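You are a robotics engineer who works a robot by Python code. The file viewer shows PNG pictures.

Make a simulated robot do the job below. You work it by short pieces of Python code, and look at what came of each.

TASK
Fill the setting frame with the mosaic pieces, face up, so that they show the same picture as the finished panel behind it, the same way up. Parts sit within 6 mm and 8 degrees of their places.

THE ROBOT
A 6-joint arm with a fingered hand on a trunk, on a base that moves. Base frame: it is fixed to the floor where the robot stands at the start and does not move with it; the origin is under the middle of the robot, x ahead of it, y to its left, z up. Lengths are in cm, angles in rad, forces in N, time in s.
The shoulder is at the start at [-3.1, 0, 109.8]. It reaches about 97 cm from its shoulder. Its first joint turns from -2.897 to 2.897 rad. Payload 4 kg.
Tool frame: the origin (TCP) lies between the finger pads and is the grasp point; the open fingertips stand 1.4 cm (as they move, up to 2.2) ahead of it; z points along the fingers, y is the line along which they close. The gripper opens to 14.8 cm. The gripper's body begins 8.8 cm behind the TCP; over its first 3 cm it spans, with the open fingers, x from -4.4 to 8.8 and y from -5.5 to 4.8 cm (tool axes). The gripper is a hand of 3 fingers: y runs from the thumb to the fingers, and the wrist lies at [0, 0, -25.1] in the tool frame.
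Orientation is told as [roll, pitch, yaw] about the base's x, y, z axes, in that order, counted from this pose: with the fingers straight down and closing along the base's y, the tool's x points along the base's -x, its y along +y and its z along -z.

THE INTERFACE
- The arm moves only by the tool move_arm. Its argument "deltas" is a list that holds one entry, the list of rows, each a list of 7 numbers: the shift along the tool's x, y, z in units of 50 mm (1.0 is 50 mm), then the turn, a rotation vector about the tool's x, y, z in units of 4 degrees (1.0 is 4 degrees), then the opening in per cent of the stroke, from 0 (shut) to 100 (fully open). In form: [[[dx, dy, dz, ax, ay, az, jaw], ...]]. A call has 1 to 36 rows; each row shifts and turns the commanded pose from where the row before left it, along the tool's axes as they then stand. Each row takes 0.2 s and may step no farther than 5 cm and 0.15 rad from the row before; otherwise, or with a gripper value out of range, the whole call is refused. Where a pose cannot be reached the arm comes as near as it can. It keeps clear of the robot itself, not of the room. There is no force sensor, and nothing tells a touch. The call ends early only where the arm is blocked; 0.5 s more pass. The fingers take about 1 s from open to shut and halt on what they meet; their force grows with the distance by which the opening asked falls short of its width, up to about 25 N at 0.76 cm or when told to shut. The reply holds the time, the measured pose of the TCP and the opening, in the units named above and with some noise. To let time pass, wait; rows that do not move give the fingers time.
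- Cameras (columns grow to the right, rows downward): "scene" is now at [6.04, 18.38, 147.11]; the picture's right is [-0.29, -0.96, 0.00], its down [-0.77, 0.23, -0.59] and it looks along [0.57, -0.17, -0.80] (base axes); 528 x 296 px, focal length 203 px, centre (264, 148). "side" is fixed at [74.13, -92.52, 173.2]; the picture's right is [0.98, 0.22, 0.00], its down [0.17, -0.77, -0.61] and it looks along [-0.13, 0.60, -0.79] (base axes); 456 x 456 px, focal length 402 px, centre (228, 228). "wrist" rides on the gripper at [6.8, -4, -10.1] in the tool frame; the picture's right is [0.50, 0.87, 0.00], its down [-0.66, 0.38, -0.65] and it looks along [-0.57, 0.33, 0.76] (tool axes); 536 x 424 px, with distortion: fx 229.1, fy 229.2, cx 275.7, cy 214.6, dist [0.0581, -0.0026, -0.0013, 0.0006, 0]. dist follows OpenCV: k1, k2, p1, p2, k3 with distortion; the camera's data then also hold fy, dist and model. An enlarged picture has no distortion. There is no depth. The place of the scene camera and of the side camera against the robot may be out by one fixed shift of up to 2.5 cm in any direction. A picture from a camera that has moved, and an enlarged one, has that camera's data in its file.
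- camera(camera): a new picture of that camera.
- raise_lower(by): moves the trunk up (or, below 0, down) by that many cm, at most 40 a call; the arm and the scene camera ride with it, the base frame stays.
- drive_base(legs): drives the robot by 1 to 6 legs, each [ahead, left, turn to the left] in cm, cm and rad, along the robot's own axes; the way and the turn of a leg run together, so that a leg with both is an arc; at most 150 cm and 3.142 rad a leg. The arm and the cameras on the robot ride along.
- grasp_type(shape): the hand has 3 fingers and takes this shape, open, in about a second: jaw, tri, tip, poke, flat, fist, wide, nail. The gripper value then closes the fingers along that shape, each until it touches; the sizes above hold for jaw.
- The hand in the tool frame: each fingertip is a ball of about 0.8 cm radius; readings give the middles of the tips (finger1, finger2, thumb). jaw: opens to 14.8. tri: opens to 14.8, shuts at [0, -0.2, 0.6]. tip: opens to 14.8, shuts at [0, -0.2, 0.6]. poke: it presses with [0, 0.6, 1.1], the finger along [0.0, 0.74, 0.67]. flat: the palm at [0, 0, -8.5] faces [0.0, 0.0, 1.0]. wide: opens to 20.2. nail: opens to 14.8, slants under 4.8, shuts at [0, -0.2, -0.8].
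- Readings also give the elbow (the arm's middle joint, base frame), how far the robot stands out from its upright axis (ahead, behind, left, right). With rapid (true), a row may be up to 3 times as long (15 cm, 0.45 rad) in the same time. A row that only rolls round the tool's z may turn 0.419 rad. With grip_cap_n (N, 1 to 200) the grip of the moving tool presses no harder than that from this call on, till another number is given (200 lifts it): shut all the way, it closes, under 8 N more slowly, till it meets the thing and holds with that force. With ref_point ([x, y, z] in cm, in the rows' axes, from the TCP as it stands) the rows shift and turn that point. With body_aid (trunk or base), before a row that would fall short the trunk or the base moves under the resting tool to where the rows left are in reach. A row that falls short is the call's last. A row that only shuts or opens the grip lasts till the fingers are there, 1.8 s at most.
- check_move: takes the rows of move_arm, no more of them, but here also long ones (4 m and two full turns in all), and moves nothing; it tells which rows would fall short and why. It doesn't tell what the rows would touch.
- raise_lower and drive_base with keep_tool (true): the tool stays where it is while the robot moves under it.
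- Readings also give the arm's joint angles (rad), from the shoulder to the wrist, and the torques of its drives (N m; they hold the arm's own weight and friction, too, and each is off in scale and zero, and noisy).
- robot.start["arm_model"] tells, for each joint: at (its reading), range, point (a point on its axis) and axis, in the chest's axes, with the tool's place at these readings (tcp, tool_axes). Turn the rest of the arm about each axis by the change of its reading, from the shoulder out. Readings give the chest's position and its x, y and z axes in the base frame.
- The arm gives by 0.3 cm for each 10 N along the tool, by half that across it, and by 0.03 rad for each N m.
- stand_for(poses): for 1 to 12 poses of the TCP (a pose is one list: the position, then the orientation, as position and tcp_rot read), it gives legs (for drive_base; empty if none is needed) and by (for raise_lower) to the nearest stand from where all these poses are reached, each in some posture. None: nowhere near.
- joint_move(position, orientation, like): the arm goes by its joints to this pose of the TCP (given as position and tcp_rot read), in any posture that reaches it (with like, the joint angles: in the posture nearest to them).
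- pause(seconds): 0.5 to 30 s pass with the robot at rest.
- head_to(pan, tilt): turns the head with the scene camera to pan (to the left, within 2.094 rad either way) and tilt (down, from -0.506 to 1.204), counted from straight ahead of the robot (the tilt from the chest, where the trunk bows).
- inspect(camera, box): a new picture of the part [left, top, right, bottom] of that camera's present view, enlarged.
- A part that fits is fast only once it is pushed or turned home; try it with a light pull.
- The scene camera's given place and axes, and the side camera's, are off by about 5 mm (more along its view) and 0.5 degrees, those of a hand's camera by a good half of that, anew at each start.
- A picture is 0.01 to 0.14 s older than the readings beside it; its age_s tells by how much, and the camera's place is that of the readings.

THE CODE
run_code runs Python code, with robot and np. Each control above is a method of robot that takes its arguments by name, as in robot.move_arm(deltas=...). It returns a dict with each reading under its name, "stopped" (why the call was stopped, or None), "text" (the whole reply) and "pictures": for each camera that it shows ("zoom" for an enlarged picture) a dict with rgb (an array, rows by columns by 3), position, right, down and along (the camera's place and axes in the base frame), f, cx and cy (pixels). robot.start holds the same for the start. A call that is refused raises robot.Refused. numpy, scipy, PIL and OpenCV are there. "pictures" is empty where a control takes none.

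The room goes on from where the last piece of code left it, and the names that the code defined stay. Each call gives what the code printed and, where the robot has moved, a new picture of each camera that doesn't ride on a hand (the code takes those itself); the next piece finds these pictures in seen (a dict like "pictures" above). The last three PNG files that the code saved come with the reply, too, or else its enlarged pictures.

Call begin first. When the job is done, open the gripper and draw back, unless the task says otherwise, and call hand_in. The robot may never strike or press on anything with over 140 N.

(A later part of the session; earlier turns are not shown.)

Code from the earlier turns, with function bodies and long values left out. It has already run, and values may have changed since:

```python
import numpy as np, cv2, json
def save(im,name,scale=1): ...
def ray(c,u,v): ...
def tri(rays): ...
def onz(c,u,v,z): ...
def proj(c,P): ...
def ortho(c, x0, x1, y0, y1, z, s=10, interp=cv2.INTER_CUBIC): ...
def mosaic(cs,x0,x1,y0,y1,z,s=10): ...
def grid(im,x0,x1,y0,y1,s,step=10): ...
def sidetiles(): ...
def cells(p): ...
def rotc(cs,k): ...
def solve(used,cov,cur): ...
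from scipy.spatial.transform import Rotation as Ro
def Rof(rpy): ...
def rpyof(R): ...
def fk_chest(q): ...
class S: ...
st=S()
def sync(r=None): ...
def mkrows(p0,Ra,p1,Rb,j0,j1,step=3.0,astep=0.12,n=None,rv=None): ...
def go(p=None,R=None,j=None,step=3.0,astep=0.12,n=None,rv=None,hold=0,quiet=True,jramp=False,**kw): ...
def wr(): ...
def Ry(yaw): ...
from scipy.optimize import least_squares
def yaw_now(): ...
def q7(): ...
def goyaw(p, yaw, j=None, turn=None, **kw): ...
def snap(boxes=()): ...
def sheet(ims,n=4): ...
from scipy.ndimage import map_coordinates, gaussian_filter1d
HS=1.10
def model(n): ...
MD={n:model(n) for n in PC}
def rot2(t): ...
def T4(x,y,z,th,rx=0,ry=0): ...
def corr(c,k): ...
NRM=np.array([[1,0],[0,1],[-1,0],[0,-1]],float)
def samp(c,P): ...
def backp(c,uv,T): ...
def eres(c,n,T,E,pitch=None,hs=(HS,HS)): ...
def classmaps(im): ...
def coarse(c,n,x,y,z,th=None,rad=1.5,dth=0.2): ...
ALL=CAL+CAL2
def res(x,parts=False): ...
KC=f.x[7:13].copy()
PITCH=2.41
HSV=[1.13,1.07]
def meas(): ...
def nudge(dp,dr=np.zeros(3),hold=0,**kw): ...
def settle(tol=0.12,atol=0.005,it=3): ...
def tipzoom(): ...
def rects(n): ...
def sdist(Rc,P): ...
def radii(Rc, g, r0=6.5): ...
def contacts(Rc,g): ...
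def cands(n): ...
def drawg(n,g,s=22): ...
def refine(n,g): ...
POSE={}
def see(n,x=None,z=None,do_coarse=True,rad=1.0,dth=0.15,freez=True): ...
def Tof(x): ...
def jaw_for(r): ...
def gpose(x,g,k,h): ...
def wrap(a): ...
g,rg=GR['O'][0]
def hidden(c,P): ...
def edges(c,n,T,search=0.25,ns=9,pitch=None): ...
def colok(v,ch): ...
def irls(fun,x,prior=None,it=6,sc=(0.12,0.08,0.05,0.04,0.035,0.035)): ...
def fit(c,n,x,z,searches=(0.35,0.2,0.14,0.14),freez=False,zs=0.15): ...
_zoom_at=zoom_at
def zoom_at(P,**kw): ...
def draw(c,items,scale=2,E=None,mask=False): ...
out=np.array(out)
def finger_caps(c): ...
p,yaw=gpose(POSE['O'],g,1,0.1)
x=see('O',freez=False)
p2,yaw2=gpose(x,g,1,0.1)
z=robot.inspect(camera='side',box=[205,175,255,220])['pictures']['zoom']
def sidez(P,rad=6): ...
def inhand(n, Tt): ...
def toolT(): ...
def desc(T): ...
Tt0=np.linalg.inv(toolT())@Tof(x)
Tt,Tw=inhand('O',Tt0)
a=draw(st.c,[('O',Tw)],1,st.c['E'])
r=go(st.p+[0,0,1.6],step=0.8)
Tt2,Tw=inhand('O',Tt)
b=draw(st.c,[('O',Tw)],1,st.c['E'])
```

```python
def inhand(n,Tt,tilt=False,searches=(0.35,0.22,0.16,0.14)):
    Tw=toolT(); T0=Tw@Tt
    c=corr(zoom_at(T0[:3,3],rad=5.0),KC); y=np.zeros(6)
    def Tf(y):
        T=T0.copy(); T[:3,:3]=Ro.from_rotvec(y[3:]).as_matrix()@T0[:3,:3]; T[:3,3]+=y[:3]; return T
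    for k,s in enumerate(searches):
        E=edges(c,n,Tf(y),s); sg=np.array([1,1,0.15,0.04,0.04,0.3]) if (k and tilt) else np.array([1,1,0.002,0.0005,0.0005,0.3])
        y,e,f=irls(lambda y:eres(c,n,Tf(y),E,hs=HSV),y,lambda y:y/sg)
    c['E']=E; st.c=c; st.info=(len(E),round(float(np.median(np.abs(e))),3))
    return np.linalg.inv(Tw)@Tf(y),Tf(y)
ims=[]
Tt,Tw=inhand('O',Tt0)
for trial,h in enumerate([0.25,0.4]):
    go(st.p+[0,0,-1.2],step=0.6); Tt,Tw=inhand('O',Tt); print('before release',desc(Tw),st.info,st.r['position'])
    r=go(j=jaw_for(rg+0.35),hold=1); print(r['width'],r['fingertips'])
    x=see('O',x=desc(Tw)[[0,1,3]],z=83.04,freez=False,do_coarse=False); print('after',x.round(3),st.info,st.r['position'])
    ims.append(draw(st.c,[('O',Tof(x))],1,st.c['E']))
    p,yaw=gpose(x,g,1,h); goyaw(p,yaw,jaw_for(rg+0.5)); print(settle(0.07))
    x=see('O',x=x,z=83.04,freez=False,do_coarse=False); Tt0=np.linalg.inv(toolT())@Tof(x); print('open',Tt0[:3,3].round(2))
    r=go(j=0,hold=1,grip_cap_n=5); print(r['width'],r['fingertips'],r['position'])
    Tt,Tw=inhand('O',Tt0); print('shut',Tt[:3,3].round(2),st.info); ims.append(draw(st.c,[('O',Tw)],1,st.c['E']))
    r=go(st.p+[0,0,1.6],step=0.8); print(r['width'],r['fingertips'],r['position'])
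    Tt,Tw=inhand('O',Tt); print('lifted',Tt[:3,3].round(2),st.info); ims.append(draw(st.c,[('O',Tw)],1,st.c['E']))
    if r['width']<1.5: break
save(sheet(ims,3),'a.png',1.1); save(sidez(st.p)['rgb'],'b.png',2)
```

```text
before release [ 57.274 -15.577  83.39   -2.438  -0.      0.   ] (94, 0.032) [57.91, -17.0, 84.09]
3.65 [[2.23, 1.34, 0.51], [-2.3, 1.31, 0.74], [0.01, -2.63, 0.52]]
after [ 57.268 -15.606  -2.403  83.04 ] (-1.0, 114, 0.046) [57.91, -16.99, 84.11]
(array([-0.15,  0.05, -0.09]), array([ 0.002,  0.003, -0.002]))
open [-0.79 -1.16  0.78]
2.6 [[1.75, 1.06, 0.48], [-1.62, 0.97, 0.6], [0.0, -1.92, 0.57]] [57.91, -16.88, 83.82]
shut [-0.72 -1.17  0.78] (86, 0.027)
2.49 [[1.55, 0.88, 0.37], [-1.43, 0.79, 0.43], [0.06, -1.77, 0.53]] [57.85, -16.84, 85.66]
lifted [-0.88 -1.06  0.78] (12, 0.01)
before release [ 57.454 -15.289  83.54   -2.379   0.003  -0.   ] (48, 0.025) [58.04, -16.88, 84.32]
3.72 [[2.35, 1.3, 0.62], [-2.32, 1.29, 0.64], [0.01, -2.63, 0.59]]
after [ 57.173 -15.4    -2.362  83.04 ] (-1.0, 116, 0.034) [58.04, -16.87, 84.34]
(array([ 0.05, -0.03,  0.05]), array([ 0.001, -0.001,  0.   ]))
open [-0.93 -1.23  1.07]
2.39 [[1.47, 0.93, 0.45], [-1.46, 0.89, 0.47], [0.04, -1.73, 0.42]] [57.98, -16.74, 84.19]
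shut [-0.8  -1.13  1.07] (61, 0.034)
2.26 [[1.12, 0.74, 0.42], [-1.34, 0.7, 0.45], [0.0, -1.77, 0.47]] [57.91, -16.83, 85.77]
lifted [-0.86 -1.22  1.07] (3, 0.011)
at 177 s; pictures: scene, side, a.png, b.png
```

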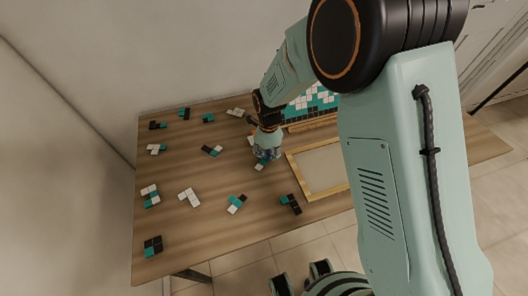

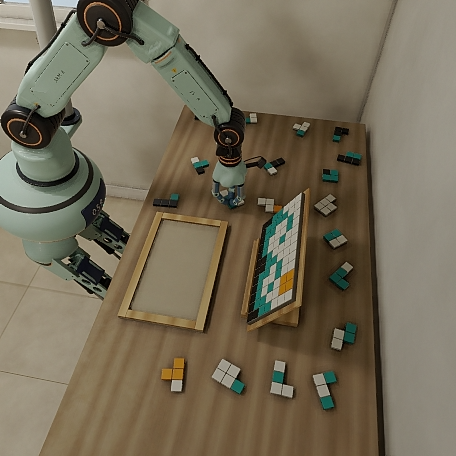

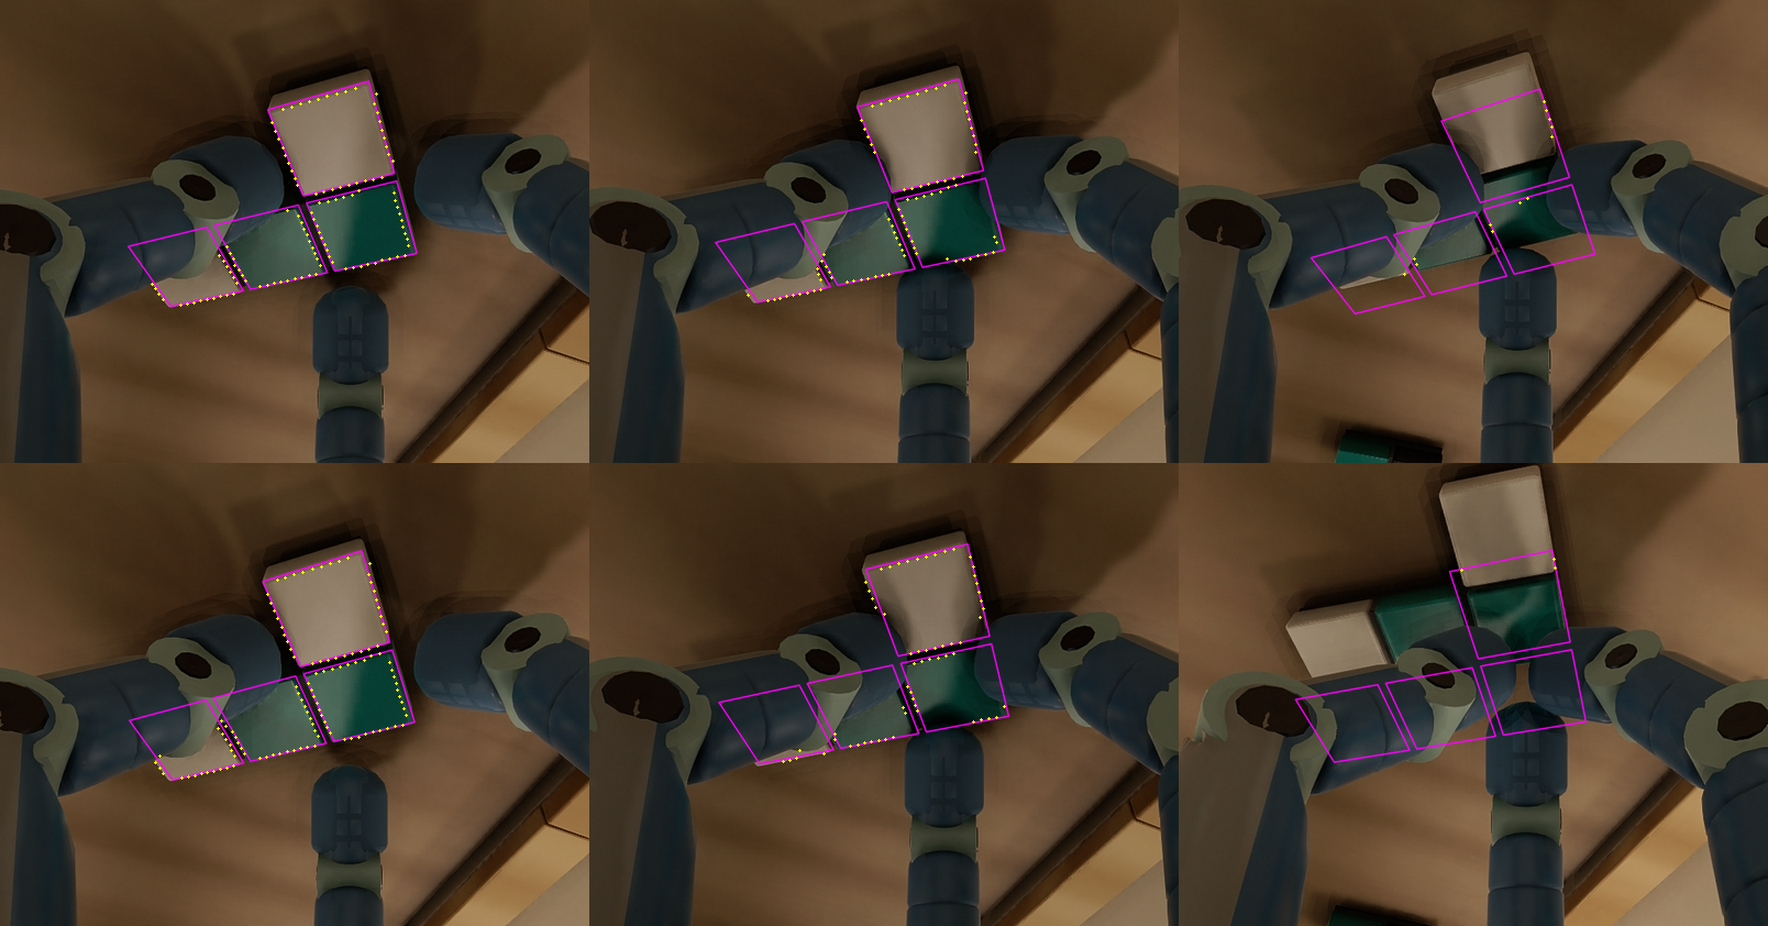

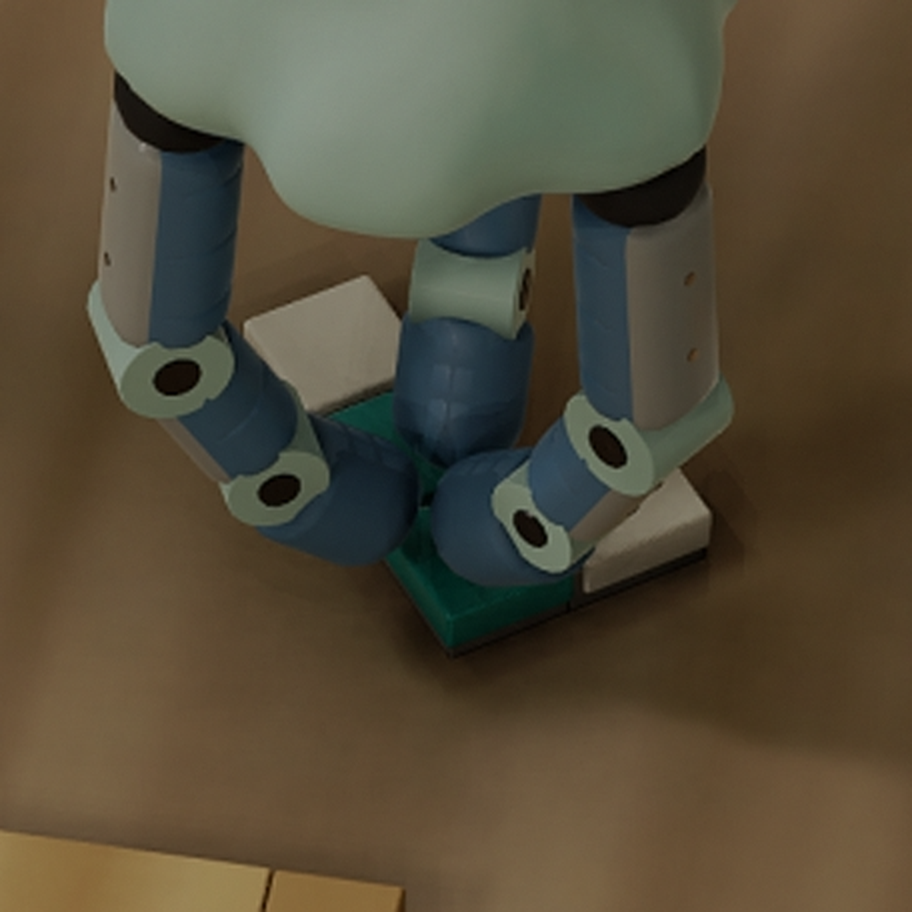

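```python
go(j=25); go(st.p+[0,0,6])
goyaw([40,-20,138],-2.0,25)
cp=robot.camera(camera='scene')['pictures']['scene']['position']; print(cp,st.r['position'],st.r['joint angles'])
d=st.p-cp; pan=np.arctan2(d[1],d[0]); 
r=robot.head_to(pan=float(pan),tilt=0.15); print(r['pictures']['scene']['position'])
cp=r['pictures']['scene']['position']; d=st.p-cp; az=np.arctan2(d[1],d[0])
goyaw(st.p,az+np.pi+0*2*np.pi/3,25)
ims=[]
for sh in ('jaw','nail'):
    st.r=robot.grasp_type(shape=sh); go(j=20,hold=2)
    z=zoom_at(st.p+[0,0,1],cam='scene',half=25); ims.append(z); print(st.r['fingertips'],st.r['position'],st.r['tcp_rot'])
save(np.vstack([z['rgb'] for z in ims]),'a.png',2.5)
```

```text
[ 18.18  -3.51 147.11] [39.91, -20.03, 138.17] [-0.073, -0.26, 0.0, 1.314, -0.009, 1.93, 0.506]
Traceback (most recent call last):
  File "code32", line 6, in <module>
    r=robot.head_to(pan=float(pan),tilt=0.15); print(r['pictures']['scene']['position'])
                                                     ~~~~~~~~~~~~~^^^^^^^^^
KeyError: 'scene'
at 184 s; pictures: scene, side
```

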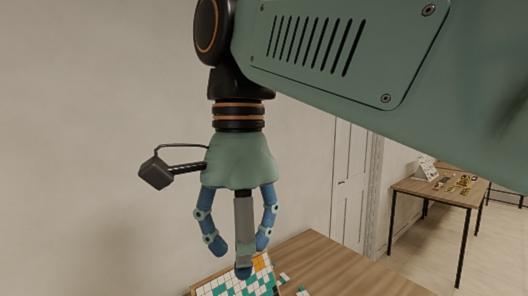

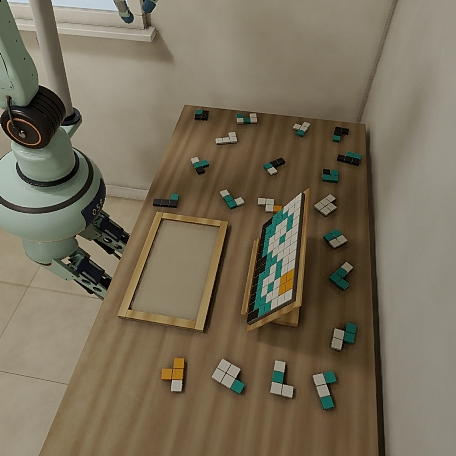

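```python
cp=robot.camera(camera='scene')['pictures']['scene']['position']; 
go([38,-18,143.5])
d=st.p-cp; az=np.arctan2(d[1],d[0]); print(cp,az)
goyaw(st.p,az-2*np.pi/3,25)
ims=[]
for sh in ('jaw','nail'):
    st.r=robot.grasp_type(shape=sh); go(j=22,hold=2)
    z=zoom_at(st.p+[0,0,1],cam='scene',half=25); ims.append(z); print(st.r['fingertips'],st.r['position'],st.r['tcp_rot'])
save(np.vstack([z['rgb'] for z in ims]),'a.png',2.5)
```

```text
at [39.01, -19.25, 140.77] [0.005, 0.01, -2.004] err [ 1.01 -1.25 -2.73] [ 0.007 -0.009 -0.004] w 3.71
[ 19.18  -8.19 155.86] -0.4805058642524819
at [38.99, -19.23, 140.71] [0.004, 0.007, -2.578] err [ 0.99 -1.23 -2.79] [ 0.    -0.008 -0.003] w 3.71
at [38.99, -19.23, 140.71] [0.003, 0.007, -2.575] err [ 0.99 -1.23 -2.79] [ 0.001 -0.008 -0.   ] w 3.15
[[2.1, 1.19, 0.6], [-2.11, 1.22, 0.61], [0.03, -2.5, 0.59]] [38.99, -19.23, 140.71] [0.003, 0.007, -2.575]
at [38.99, -19.23, 140.71] [0.003, 0.007, -2.575] err [ 0.99 -1.23 -2.79] [ 0.001 -0.008 -0.   ] w 3.34
[[2.13, 1.2, -0.81], [-2.14, 1.24, -0.84], [-0.04, -2.36, -0.74]] [38.99, -19.23, 140.71] [0.003, 0.007, -2.575]
at 194 s; pictures: scene, side, a.png
```

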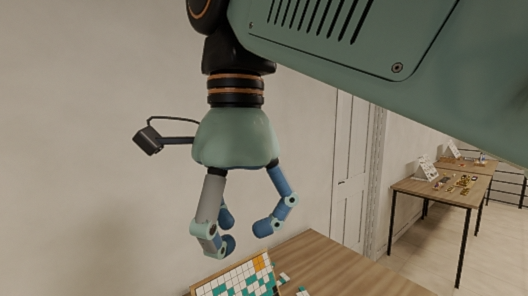

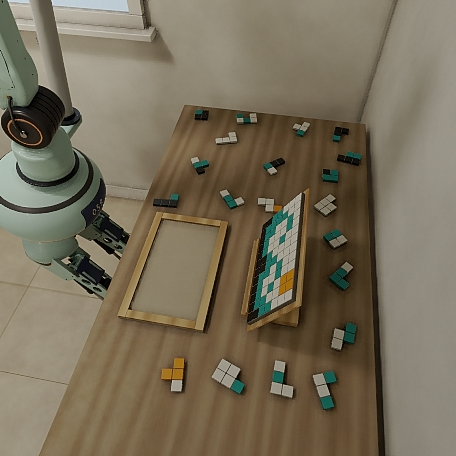

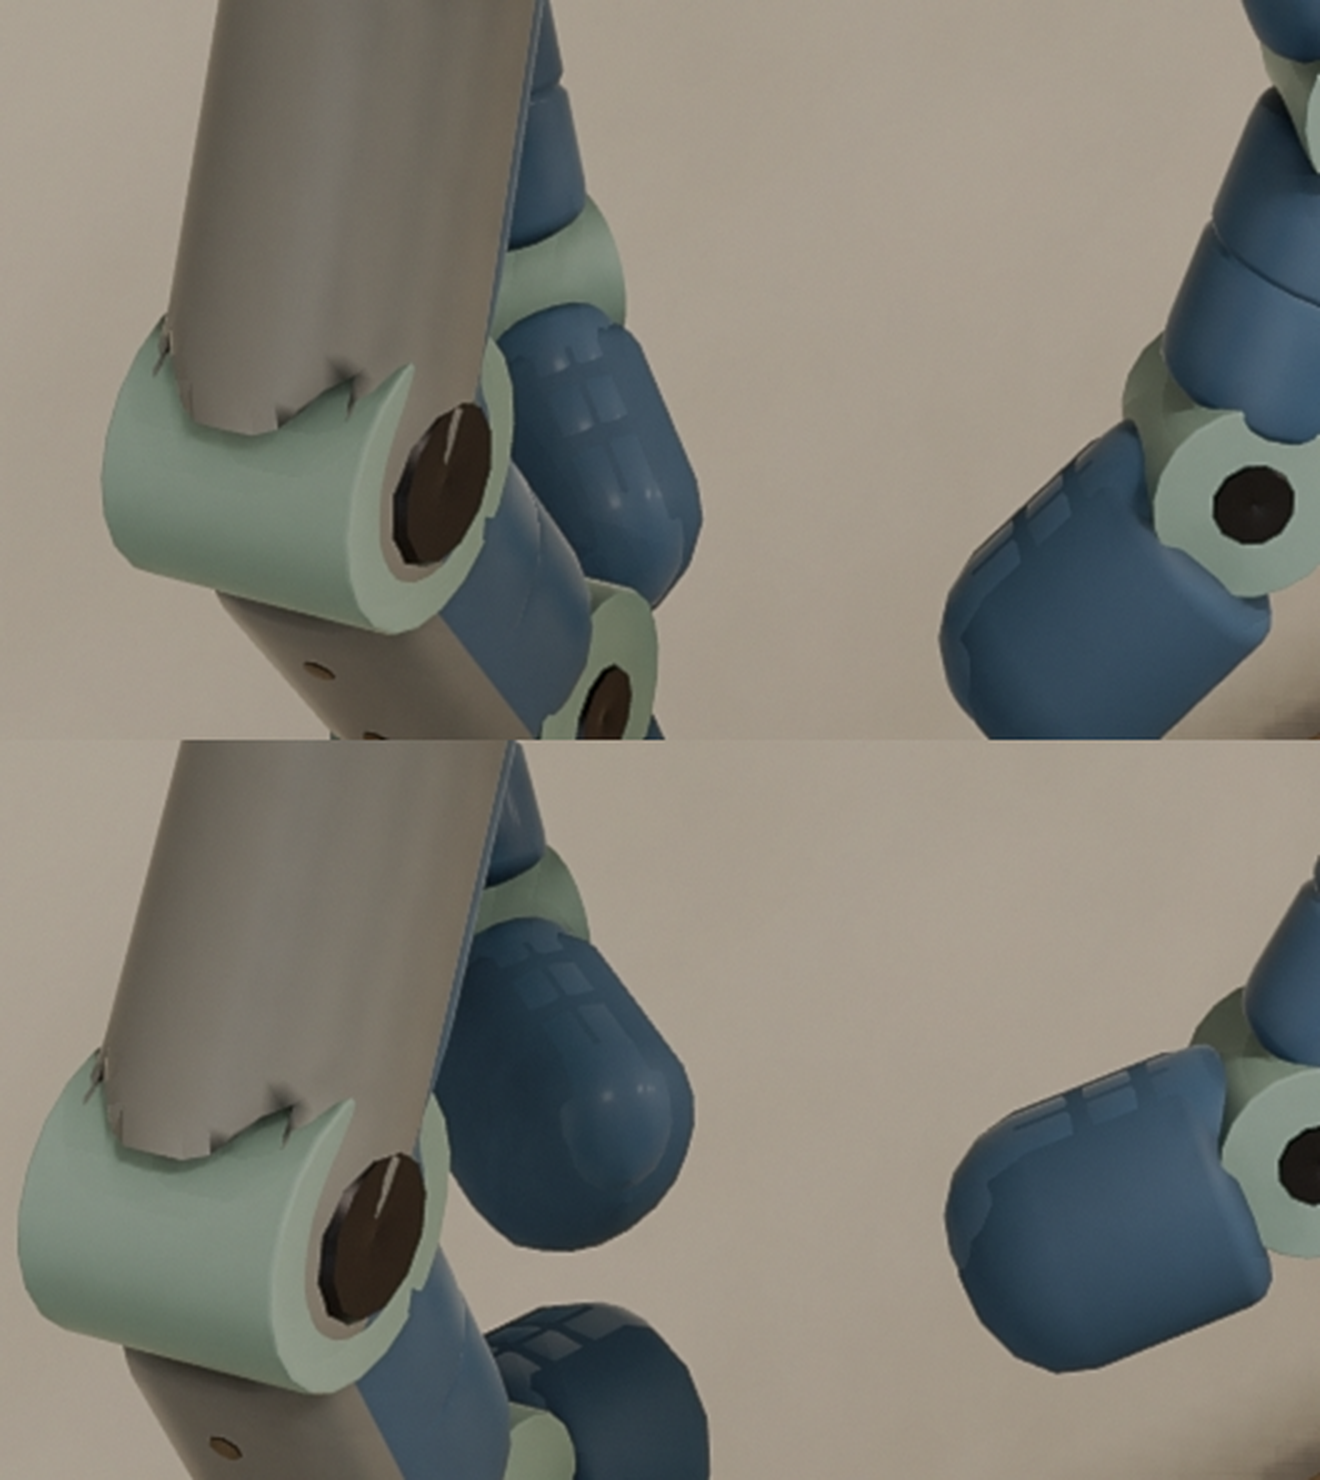

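```python
sync(); go(st.p+[3,-4,-10]); print(settle(0.1))
goyaw([49,-40,92],-2.3,25); print(settle(0.1))
st.r=robot.head_to(pan=-0.5,tilt=0.95)
def touch(z0,z1,dz=0.1,stop=1.3):
    go([st.p[0],st.p[1],z0]); settle(0.07); tq=[]
    for z in np.arange(z0,z1,-dz):
        r=go([st.p[0],st.p[1],z]); t=r['joint torques']; tq.append(t[1]+t[3])
        print(round(z,2),r['position'],t[1],t[3],np.array(r['fingertips'])[:,2])
        if len(tq)>3 and tq[-1]-np.median(tq[:-1])>stop+0.7 or r['position'][2]-z>0.35: break
    go(st.p+[0,0,1.5])
go([49,-40,85]); touch(83.7,82.3)
```

```text
(array([ 0.03, -0.01,  0.08]), array([ 0.001, -0.001,  0.001]))
(array([-0.05, -0.03, -0.07]), array([ 0.001,  0.003, -0.   ]))
83.7 [49.01, -39.94, 83.69] -13.47 -3.98 [-0.81 -0.81 -0.81]
83.6 [49.01, -39.93, 83.62] -13.63 -4.17 [-0.81 -0.81 -0.81]
83.5 [48.94, -39.9, 83.47] -13.44 -4.02 [-0.81 -0.81 -0.81]
83.4 [48.92, -39.88, 83.29] -13.44 -4.0 [-0.81 -0.81 -0.81]
83.3 [49.06, -40.0, 83.27] -13.6 -3.72 [-0.81 -0.81 -0.81]
83.2 [48.89, -40.02, 83.22] -13.34 -4.18 [-0.81 -0.81 -0.81]
83.1 [48.97, -40.03, 83.08] -13.45 -3.78 [-0.81 -0.81 -0.81]
83.0 [48.97, -40.05, 83.04] -13.42 -3.83 [-0.81 -0.81 -0.81]
82.9 [48.97, -40.05, 83.05] -13.69 -3.93 [-0.81 -0.81 -0.81]
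82.8 [48.99, -40.07, 82.82] -13.4 -4.0 [-0.81 -0.81 -0.81]
82.7 [48.99, -40.06, 82.79] -12.93 -3.81 [-0.81 -0.81 -0.81]
82.6 [48.92, -40.06, 82.73] -12.15 -3.01 [-0.89 -0.86 -0.81]
at 211 s; pictures: scene, side
```

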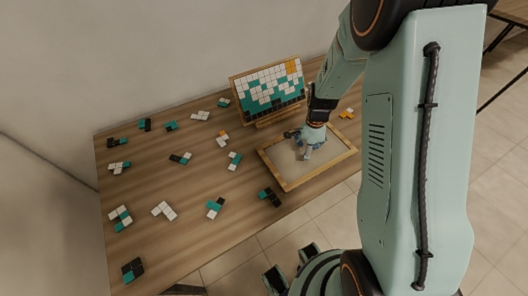

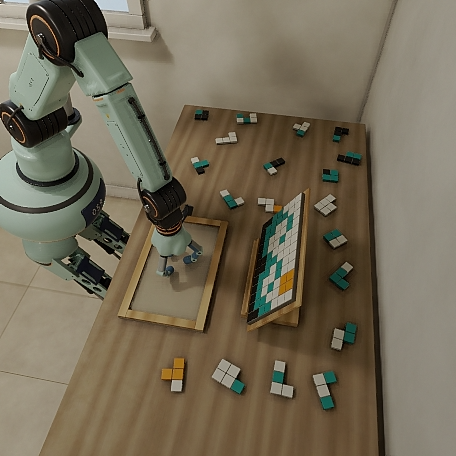

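```python
NB=-0.05  # TCP z minus the fingers' underside, nail shape
def finger_caps(c):
    out=[]; r0=c['fr']; z0=c['fz']; s=np.clip((0.58-z0)/1.4,0,1)
    for a in np.radians([30,150,270]):
        u=np.array([np.cos(a),np.sin(a),0]); zz=np.array([0,0,1.])
        pts=[u*(r0+0.1)+zz*z0,u*(r0+1.25+0.45*s)+zz*(z0-0.9+0.5*s),u*(3.3+0.62*r0+0.8*s)-zz*(3.3+0.05*r0+0.4*s),u*3.8-zz*9.5]
        for A,B,ra in zip(pts[:-1],pts[1:],(1.0,1.05,1.05)):
            for t in np.linspace(0,1,9): out.append(np.r_[A+(B-A)*t,ra])
    return np.array(out)
def zoom_at(P,**kw):
    z=_zoom_at(P,**kw)
    if z['cam']=='wrist' and st.r['shape']!='poke':
        ft=np.array(st.r['fingertips']); z['fr']=np.linalg.norm(ft[:,:2],axis=1).mean(); z['fz']=ft[:,2].mean()
    return z
def gpose(x,g,k,c):
    return np.r_[x[:2]+rot2(x[2])@g[:2],x[3]-1.0+c+NB], x[2]+g[2]+np.pi/2+k*2*np.pi/3
x=np.array([57.2,-15.4,-2.37,83.04])
p,yaw=gpose(x,g,1,0.3); go(st.p+[0,0,4]); goyaw(p+[0,0,5],yaw,70); settle()
x=see('O',x,83.04); print(x,st.info); x[3]=83.04
ims=[]
for cl in [0.3,0.45,0.6]:
    p,yaw=gpose(x,g,1,cl); goyaw(p+[0,0,1.2],yaw,jaw_for(rg+0.6)); goyaw(p,yaw); print('c',cl,settle(0.07))
    x=see('O',x=x,z=83.04,freez=False,do_coarse=False); Tt0=np.linalg.inv(toolT())@Tof(x); print('open',Tt0[:3,3].round(2),st.info); ims.append(draw(st.c,[('O',Tof(x))],1,st.c['E'],True))
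    r=go(j=0,hold=1,grip_cap_n=5); print(r['width'],r['fingertips'],r['position'])
    Tt,Tw=inhand('O',Tt0); print('shut',Tt[:3,3].round(2),st.info); ims.append(draw(st.c,[('O',Tw)],1,st.c['E']))
    r=go(st.p+[0,0,1.0],step=0.5,hold=10); print(r['width'],r['fingertips'],r['position'])
    Tt,Tw=inhand('O',Tt); print('lifted',Tt[:3,3].round(2),st.info); ims.append(draw(st.c,[('O',Tw)],1,st.c['E']))
    go(st.p+[0,0,-0.5]); Tt,Tw=inhand('O',Tt); print('before release',desc(Tw),st.info)
    r=go(j=jaw_for(rg+0.35),hold=1)
    x=see('O',x=desc(Tw)[[0,1,3]],z=83.04,freez=False,rad=0.6); print('after',x.round(3),st.info)
save(sheet(ims,3),'a.png',1.1)
```

```text
[ 57.81570024 -14.46731505  -2.43904272  83.09766835] (0.66, 144, 0.037)
c 0.3 (array([-0.12, -0.06,  0.01]), array([-0.007,  0.004, -0.001]))
open [-0.89 -1.08 -0.74] (-1.0, 144, 0.027)
2.74 [[1.9, 1.11, -0.94], [-1.8, 1.17, -0.74], [0.0, -2.27, -0.77]] [58.43, -15.88, 82.28]
shut [-0.91 -1.1  -0.75] (123, 0.025)
2.75 [[1.84, 0.98, -0.93], [-1.84, 0.93, -0.83], [0.02, -2.35, -0.75]] [58.47, -16.01, 83.29]
lifted [-0.9  -1.52 -0.75] (110, 0.016)
before release [ 57.869 -14.457  83.47   -2.44    0.     -0.   ] (110, 0.011)
after [ 57.94  -14.365  -2.449  83.04 ] (0.52, 122, 0.015)
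c 0.45 (array([-0.16, -0.07, -0.23]), array([ 0.003, -0.   ,  0.001]))
open [-0.86 -1.43 -0.83] (-1.0, 140, 0.034)
2.78 [[1.85, 0.97, -0.79], [-1.8, 1.01, -0.84], [0.01, -2.25, -0.86]] [58.5, -15.78, 82.2]
shut [-0.88 -1.26 -0.83] (120, 0.024)
2.77 [[1.77, 0.99, -0.88], [-1.92, 0.91, -0.8], [0.0, -2.36, -0.81]] [58.67, -15.79, 83.22]
lifted [-0.92 -1.13 -0.83] (121, 0.015)
before release [ 58.076 -14.511  83.65   -2.466   0.      0.   ] (119, 0.021)
after [ 57.993 -14.485  -2.455  83.04 ] (0.52, 130, 0.033)
c 0.6 (array([-0.11,  0.06,  0.05]), array([-0.003, -0.009,  0.005]))
open [-0.82 -1.16 -0.41] (-1.0, 139, 0.03)
2.61 [[1.81, 1.02, -0.82], [-1.6, 0.99, -0.85], [0.0, -2.34, -0.78]] [58.63, -15.77, 82.64]
shut [-0.88 -1.15 -0.41] (106, 0.024)
2.63 [[1.74, 1.04, -0.77], [-1.88, 0.97, -0.85], [0.0, -2.34, -0.78]] [58.49, -15.83, 83.49]
lifted [-0.73 -1.35 -0.41] (105, 0.017)
before release [ 58.042 -14.294  83.52   -2.475  -0.     -0.   ] (96, 0.019)
after [ 57.957 -14.254  -2.453  83.04 ] (0.47, 112, 0.022)
at 243 s; pictures: scene, side, a.png
```

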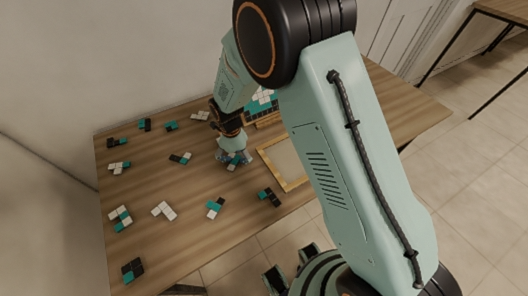

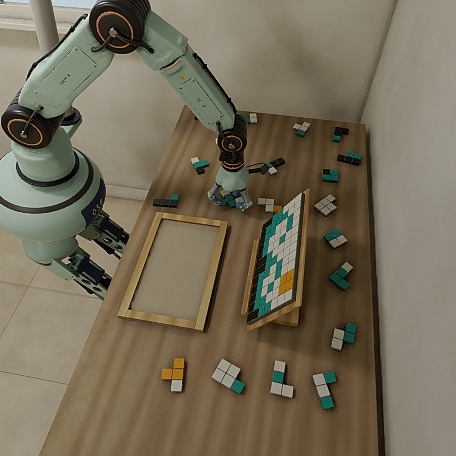

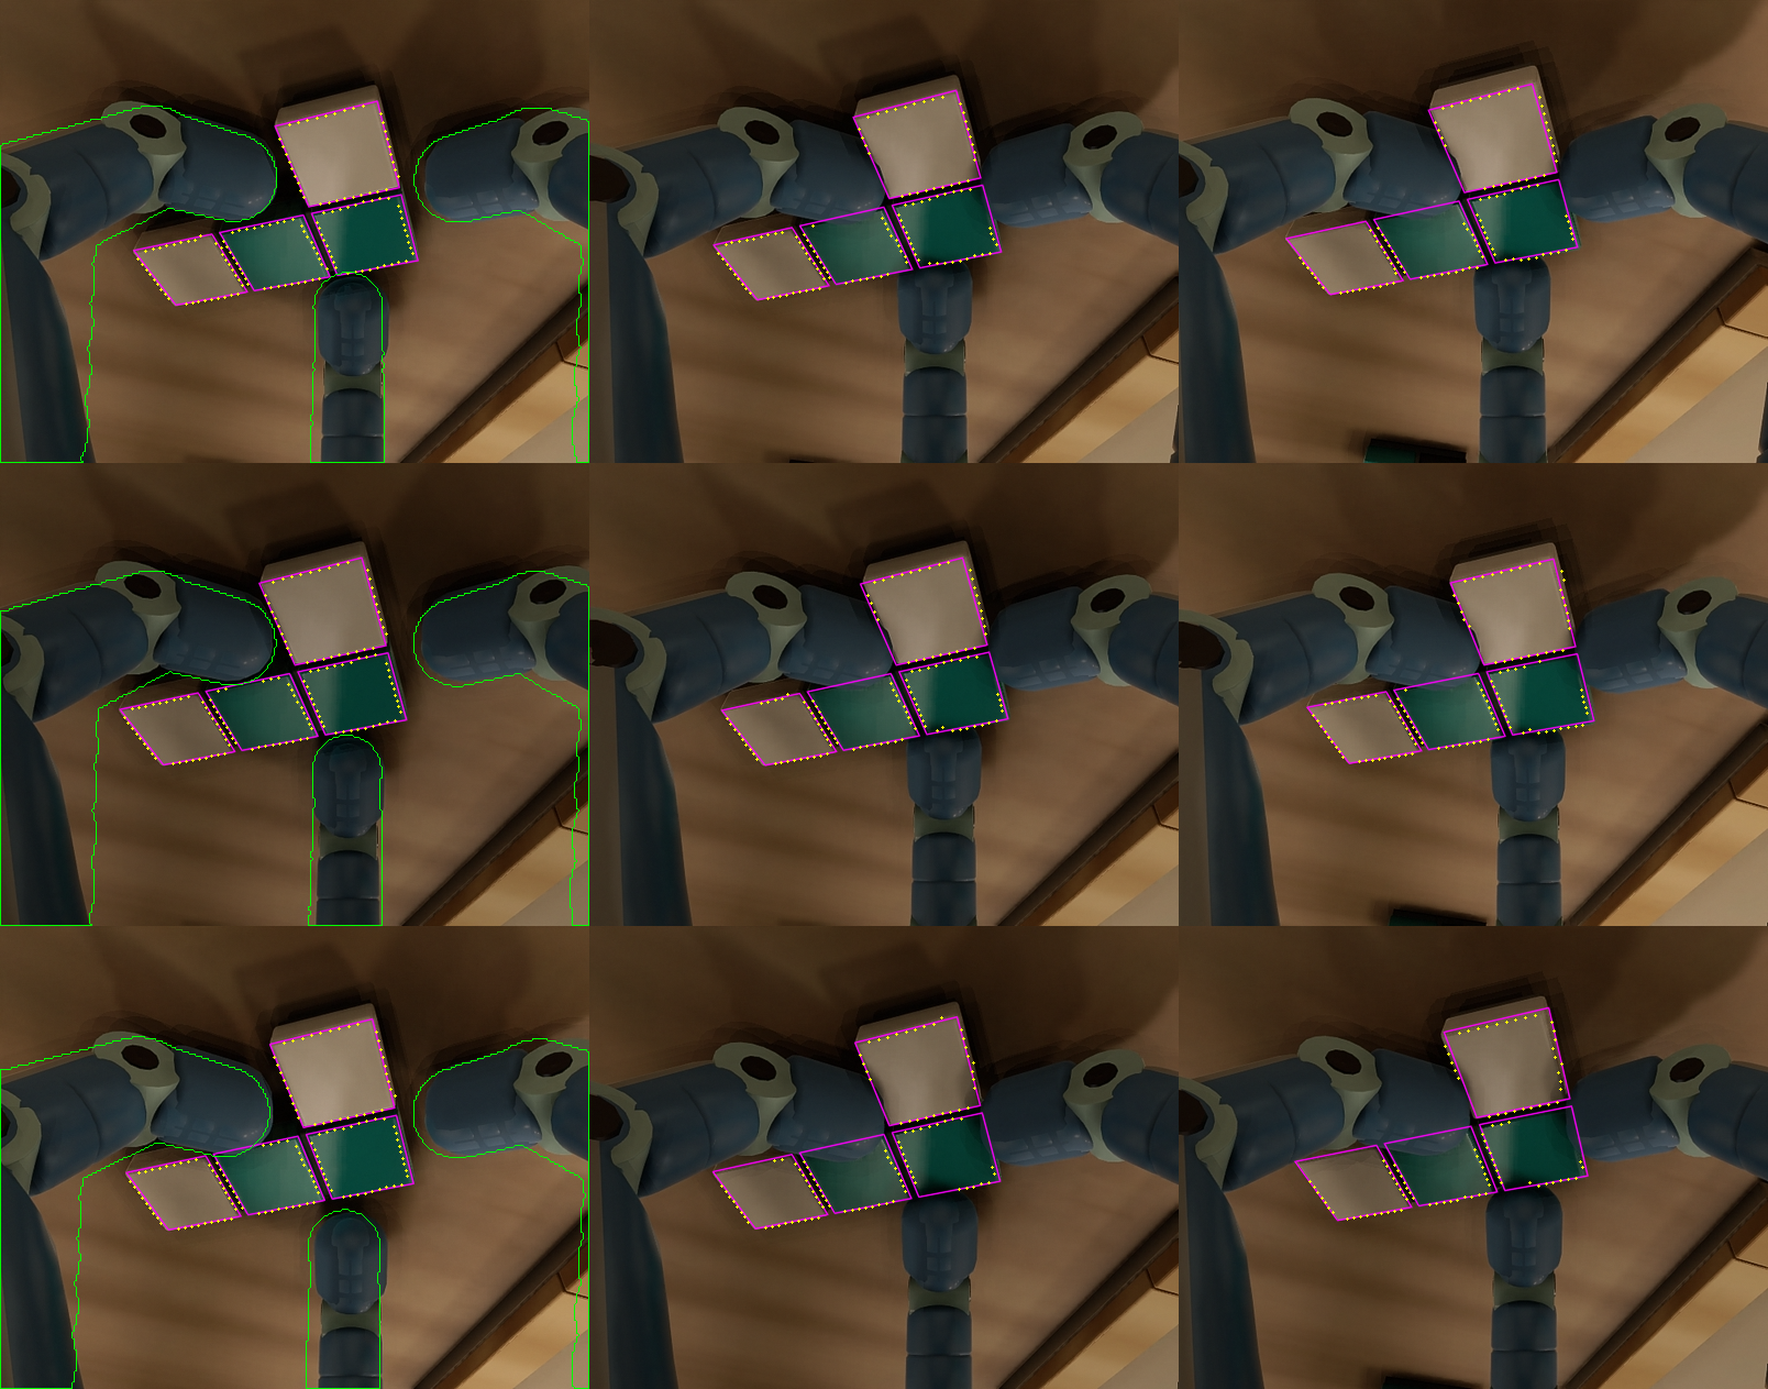

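```python
c0=zoom_at([57.9,-14.3,83.04],rad=5.0)
BOX=[150,100,400,298]
def shot():
    r=robot.inspect(camera='wrist',box=BOX); return r['pictures']['zoom']
go(st.p+[0,0,2],j=80); settle()
ref=shot(); x0=see('O',x,83.04,freez=False)
def truepos():
    # piece O as seen with the reference camera pose: its change is the true motion of the hand
    c=shot(); rd=c['position'].copy(); ax=np.array([c['right'],c['down'],c['along']])
    for k in ('position','right','down','along'): c[k]=ref[k]
    xx,E,e=fit(corr(c,KC),'O',truepos.x,83.04,searches=(0.35,0.2,0.14),freez=True,zs=1.0); truepos.x=xx
    return xx,rd,Ro.from_matrix(ax.T@np.array([ref['right'],ref['down'],ref['along']])).as_rotvec()
truepos.x=x0
for k in range(16):
    if k<4: st.r=robot.pause(seconds=0.7); w='pause'
    elif k<8: go(); w='zero'
    elif k<12: go(st.p+[0.1,0,0]); w='+x .1'
    else: go(st.p+[0,0.1,0]); w='+y .1'
    xx,rd,rv=truepos()
    print(w,st.r['position'],st.r['tcp_rot'],'cam',(rd-ref['position']).round(2),rv.round(4),'true',(x0-xx).round(3))
```

```text
pause [58.82, -15.87, 85.16] [-0.002, 0.0, 3.041] cam [ 0.14 -0.15  0.09] [-0.0004  0.001  -0.003 ] true [ 0.179 -0.057  0.003  0.083]
pause [58.81, -15.87, 85.16] [-0.002, 0.0, 3.041] cam [ 0.14 -0.15  0.08] [-0.0004  0.0011 -0.003 ] true [ 0.165 -0.061  0.002  0.07 ]
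pause [58.81, -15.87, 85.16] [-0.002, 0.0, 3.041] cam [ 0.14 -0.15  0.08] [-0.0004  0.0011 -0.003 ] true [ 0.177 -0.056  0.003  0.083]
pause [58.81, -15.87, 85.16] [-0.002, 0.0, 3.041] cam [ 0.14 -0.15  0.08] [-0.0004  0.0011 -0.003 ] true [ 0.188 -0.053  0.001  0.097]
zero [58.81, -15.87, 85.16] [-0.002, 0.0, 3.041] cam [ 0.14 -0.15  0.08] [-0.0004  0.0011 -0.003 ] true [ 0.18  -0.054  0.002  0.092]
zero [58.81, -15.87, 85.16] [-0.002, 0.0, 3.041] cam [ 0.14 -0.15  0.08] [-0.0004  0.0011 -0.003 ] true [ 0.185 -0.055  0.002  0.094]
zero [58.81, -15.87, 85.16] [-0.002, 0.0, 3.041] cam [ 0.14 -0.15  0.08] [-0.0004  0.0011 -0.003 ] true [ 0.165 -0.058  0.002  0.07 ]
zero [58.81, -15.87, 85.16] [-0.002, 0.0, 3.041] cam [ 0.14 -0.15  0.08] [-0.0004  0.0011 -0.003 ] true [ 0.206 -0.063 -0.     0.122]
+x .1 [58.82, -15.92, 85.28] [-0.002, 0.0, 3.041] cam [ 0.22 -0.24  0.12] [ 0.0002  0.0013 -0.0029] true [ 0.237 -0.092  0.003  0.068]
+x .1 [59.07, -15.99, 85.2] [-0.002, 0.0, 3.041] cam [ 0.25 -0.36  0.09] [ 0.0009  0.0021 -0.0027] true [ 0.401 -0.164  0.004  0.089]
+x .1 [59.24, -16.0, 85.15] [-0.002, -0.001, 3.041] cam [ 0.43 -0.29  0.1 ] [-0.0014  0.0028 -0.0027] true [ 0.514 -0.153  0.005  0.074]
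+x .1 [59.2, -16.07, 85.22] [-0.002, 0.0, 3.041] cam [ 0.57 -0.32  0.  ] [-0.001   0.0015 -0.0021] true [ 0.621 -0.166  0.006  0.091]
+y .1 [59.23, -15.82, 85.26] [-0.002, 0.0, 3.041] cam [ 0.49 -0.13  0.16] [-0.0003  0.0002 -0.0017] true [ 0.581 -0.094  0.005  0.047]
+y .1 [59.19, -15.69, 85.21] [-0.002, 0.0, 3.041] cam [0.44 0.05 0.02] [-0.0013  0.0013 -0.0032] true [0.543 0.036 0.002 0.056]
+y .1 [59.07, -15.62, 85.09] [-0.002, 0.0, 3.041] cam [0.44 0.13 0.03] [ 0.001   0.0001 -0.0021] true [0.512 0.199 0.003 0.077]
+y .1 [59.21, -15.46, 85.16] [-0.002, 0.0, 3.041] cam [0.42 0.23 0.11] [-0.0007  0.0011 -0.002 ] true [0.501 0.285 0.    0.04 ]
at 253 s; pictures: scene, side, 468_zoom.png, 470_zoom.png, 472_zoom.png
```

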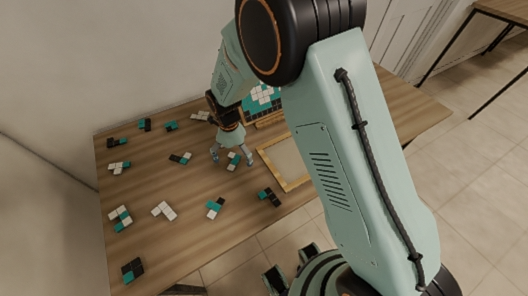

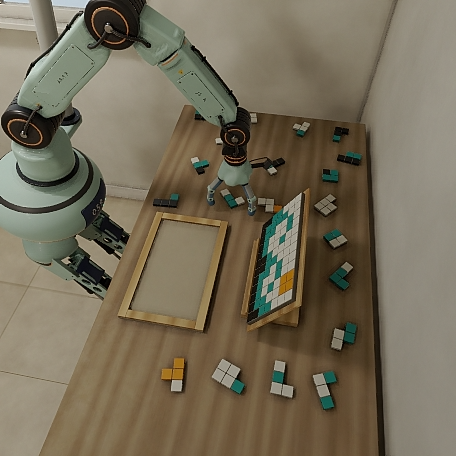

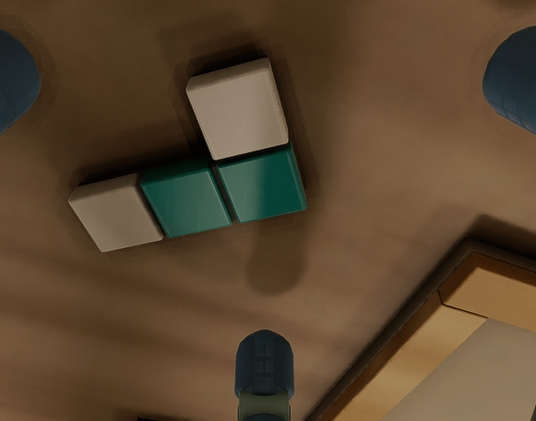

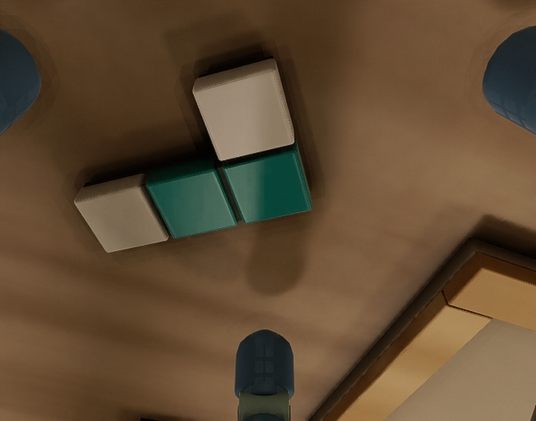

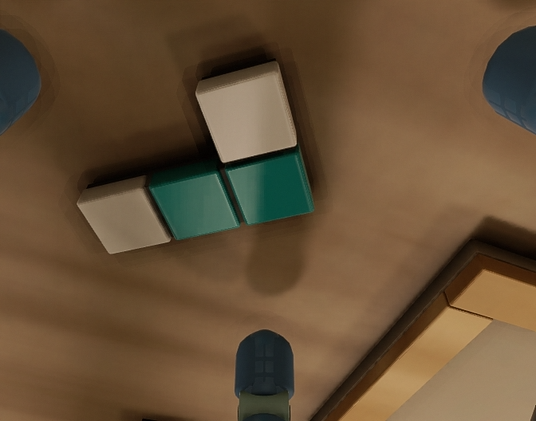

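```python
go(st.p+[-8,-5,14],j=25)
sc0=robot.start['pictures']['scene']; sd0=robot.start['pictures']['side']
save(sc0['rgb'],'a.png',3)
z=robot.inspect(camera='side',box=[300,0,456,156])['pictures']['zoom']; save(z['rgb'],'b.png',2); zc=z
for by in (-6,-6):
    r=robot.raise_lower(by=by); sync(r); print(r['chest position'],r['chest axes'][0],r['stands out'],r['position'],r['trunk travel left (down, up)'],r['robot x, y, heading'])
    cp=np.array(r['chest position']); CA=np.array(r['chest axes']).T; print('shoulder',cp+CA@[3,0,0],'belly',cp+CA@[-1.3,0,-30.2])
```

```text
[5.61, -21.96, 104.48] [0.9832, 0.0054, -0.1827] [48.8, 31.0, 35.5, 26.0] [51.11, -20.48, 93.22] [-19.0, 12.7] [12.35, -22.02, 0.01]
shoulder [  8.5596 -21.9438 103.9319] belly [ -1.1857  -21.99722  75.02487]
[5.6, -21.93, 98.81] [0.9791, 0.0054, -0.2034] [48.8, 31.7, 35.5, 26.0] [51.37, -20.55, 87.37] [-13.0, 18.7] [12.34, -22.02, 0.01]
shoulder [  8.5373 -21.9138  98.1998] belly [ -1.81551 -21.97024  69.5056 ]
at 257 s; pictures: scene, side, a.png, b.png
```

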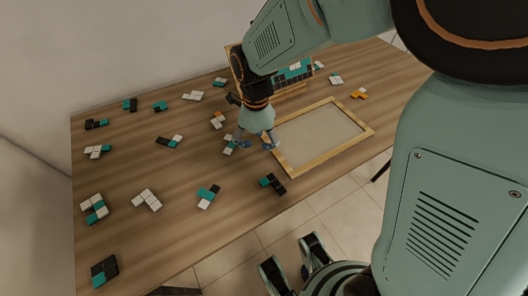

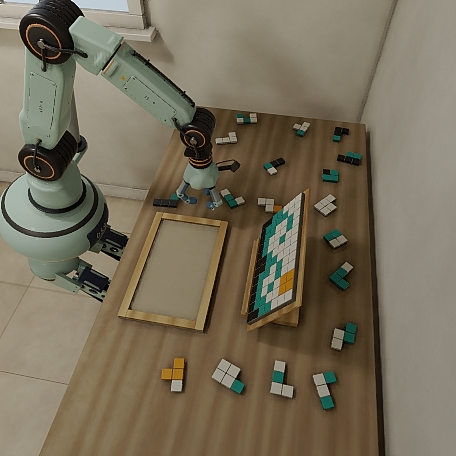

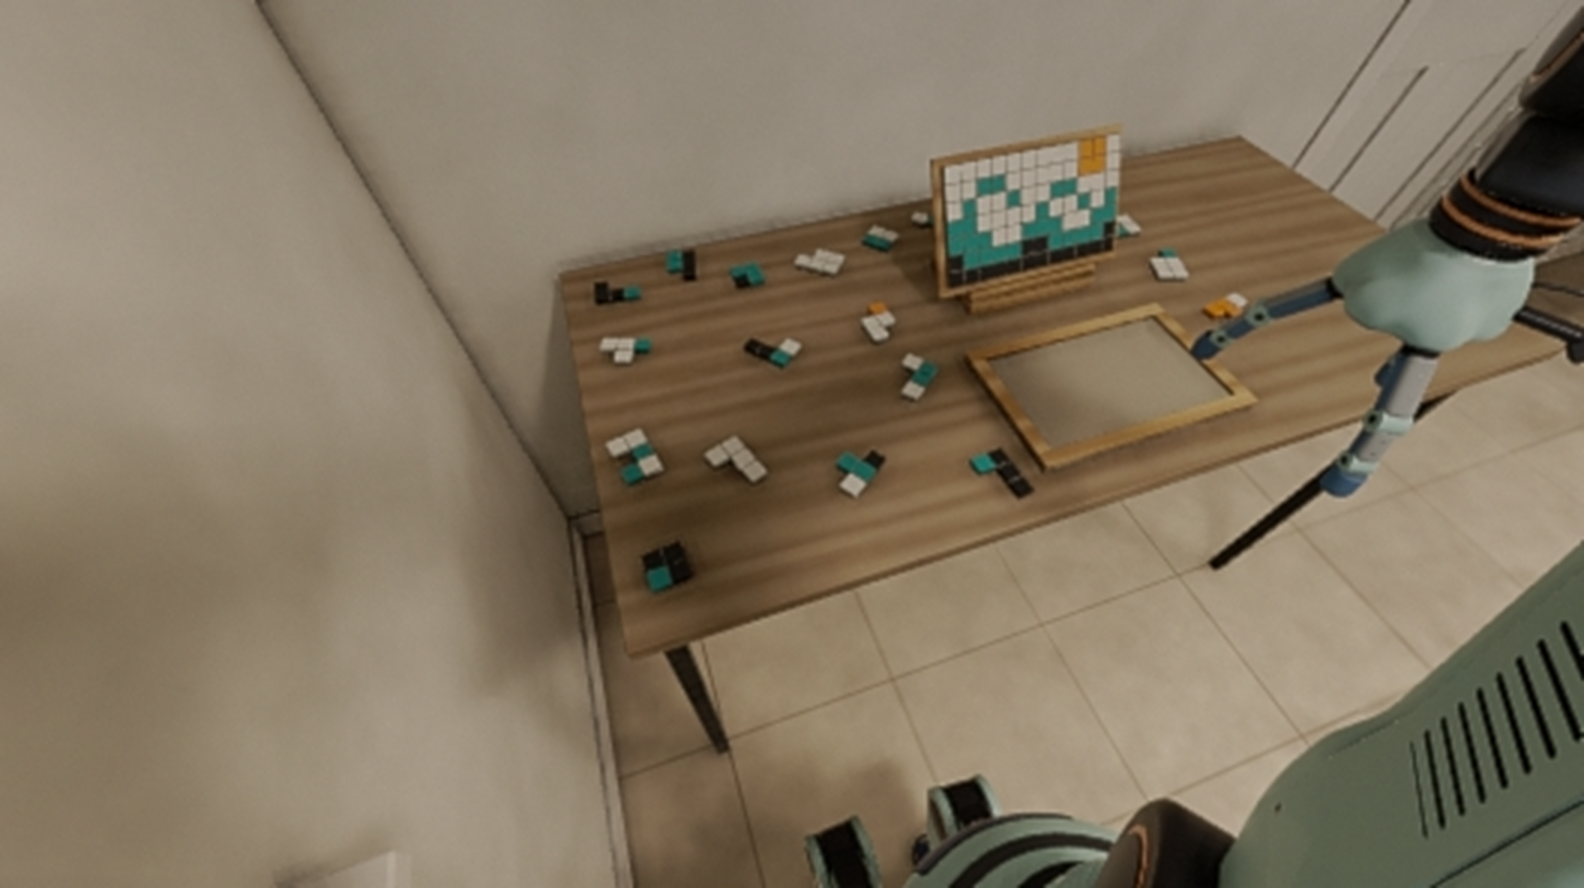

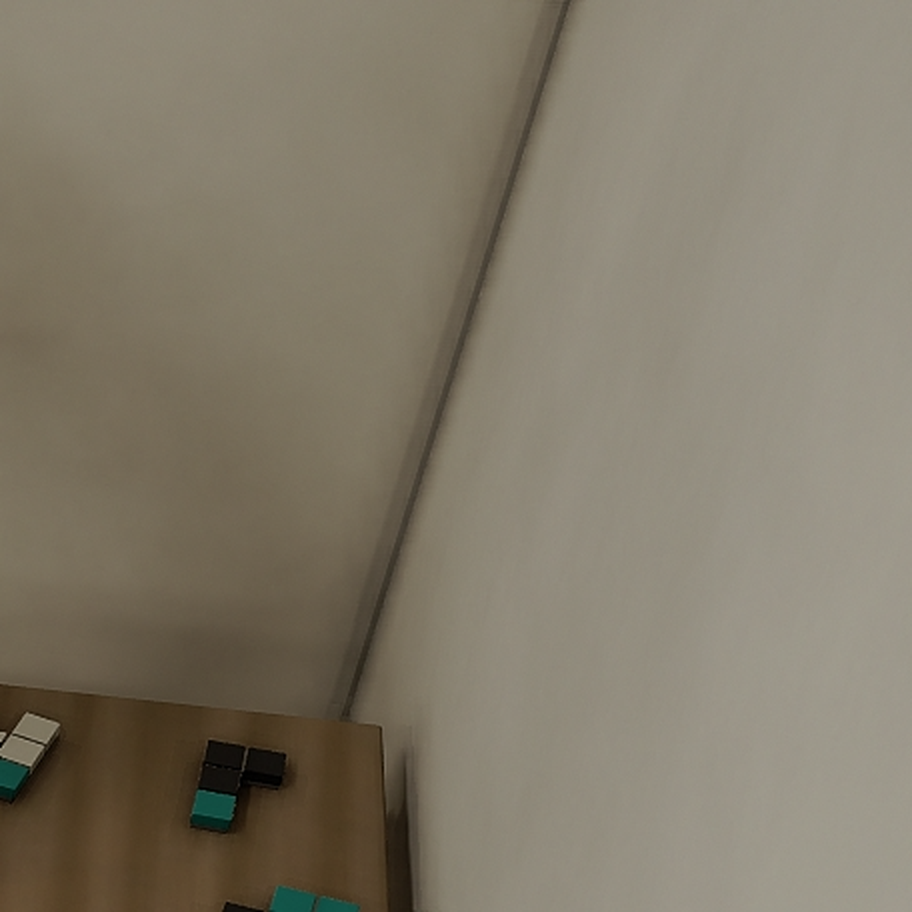

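```python
r=robot.raise_lower(by=12); sync(r); print(r['chest position'],r['position'])
def hline(c,pts):
    o=None;ds=[]
    for u,v in pts: o,d=ray(c,u,v); ds.append(d[:2]/np.linalg.norm(d[:2]))
    print(np.degrees([np.arctan2(d[1],d[0]) for d in ds])); return o[:2],np.mean(ds,0)
o1,d1=hline(sc0,[(260/3,2/3),(570/3,520/3)]); o2,d2=hline(zc,[(568/2,2/2),(346/2,715/2)])
t=np.linalg.solve(np.c_[d1,-d2],o2-o1); print('room corner',o1+t[0]*d1)
def chk(p,R):
    rows,_=mkrows(st.p,st.R,p,R,st.j,st.j,step=4.9,astep=0.14)
    return robot.check_move(deltas=[rows])
sh=np.array(r['chest position'])+np.array(r['chest axes']).T@[3,0,0]; print(sh)
for d in (69,70,71,72,73,74):
    o=chk([sh[0]+d*np.cos(0.4),sh[1]+d*np.sin(0.4),82.4],st.R); print(d,o['text'][:400].replace('\n',' | '))
```

```text
[6.16, -22.03, 110.18] [51.07, -20.58, 99.07]
[19.76703922 19.70520797]
[81.02903643 80.98926744]
room corner [96.83027582 50.95221909]
[  9.1246 -22.0135 109.7201]
69 every row is in reach | fingertips at the last pose, as now bent (base frame): [[74.8, 3.4, 83.2], [70.4, 3.8, 83.2], [73.0, 7.6, 83.2]]
70 every row is in reach | fingertips at the last pose, as now bent (base frame): [[75.7, 3.8, 83.2], [71.4, 4.2, 83.2], [73.9, 8.0, 83.2]]
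71 every row is in reach | fingertips at the last pose, as now bent (base frame): [[76.7, 4.2, 83.2], [72.3, 4.6, 83.2], [74.9, 8.4, 83.2]]
72 every row is in reach | fingertips at the last pose, as now bent (base frame): [[77.6, 4.6, 83.2], [73.2, 5.0, 83.2], [75.8, 8.8, 83.2]]
73 would fall short: row 9 (row 9: the arm is stretched; short by 0.6 cm and 0.0 rad; the last pose is in reach with the trunk moved by 5.0 cm; with body_aid the robot looks for a place from which the rows are in reach) | fingertips at the last pose, as now bent (base frame): [[78.4, 4.9, 83.2], [74.0, 5.4, 83.2], [76.6, 9.1, 83.2]]
74 would fall short: row 9 (row 9: the arm is stretched; short by 1.9 cm and 0.0 rad; no clear posture reaches the last pose from here; it does with the base 10.0 cm ahead and 0.0 to the left; it does with the tool turned by [0.332, -0.401, 0.0] rad about the base axes; with body_aid the robot looks for a place from which the rows are in reach) | fingertips at the last pose, as now bent (base frame): [
at 259 s; pictures: scene, side
```

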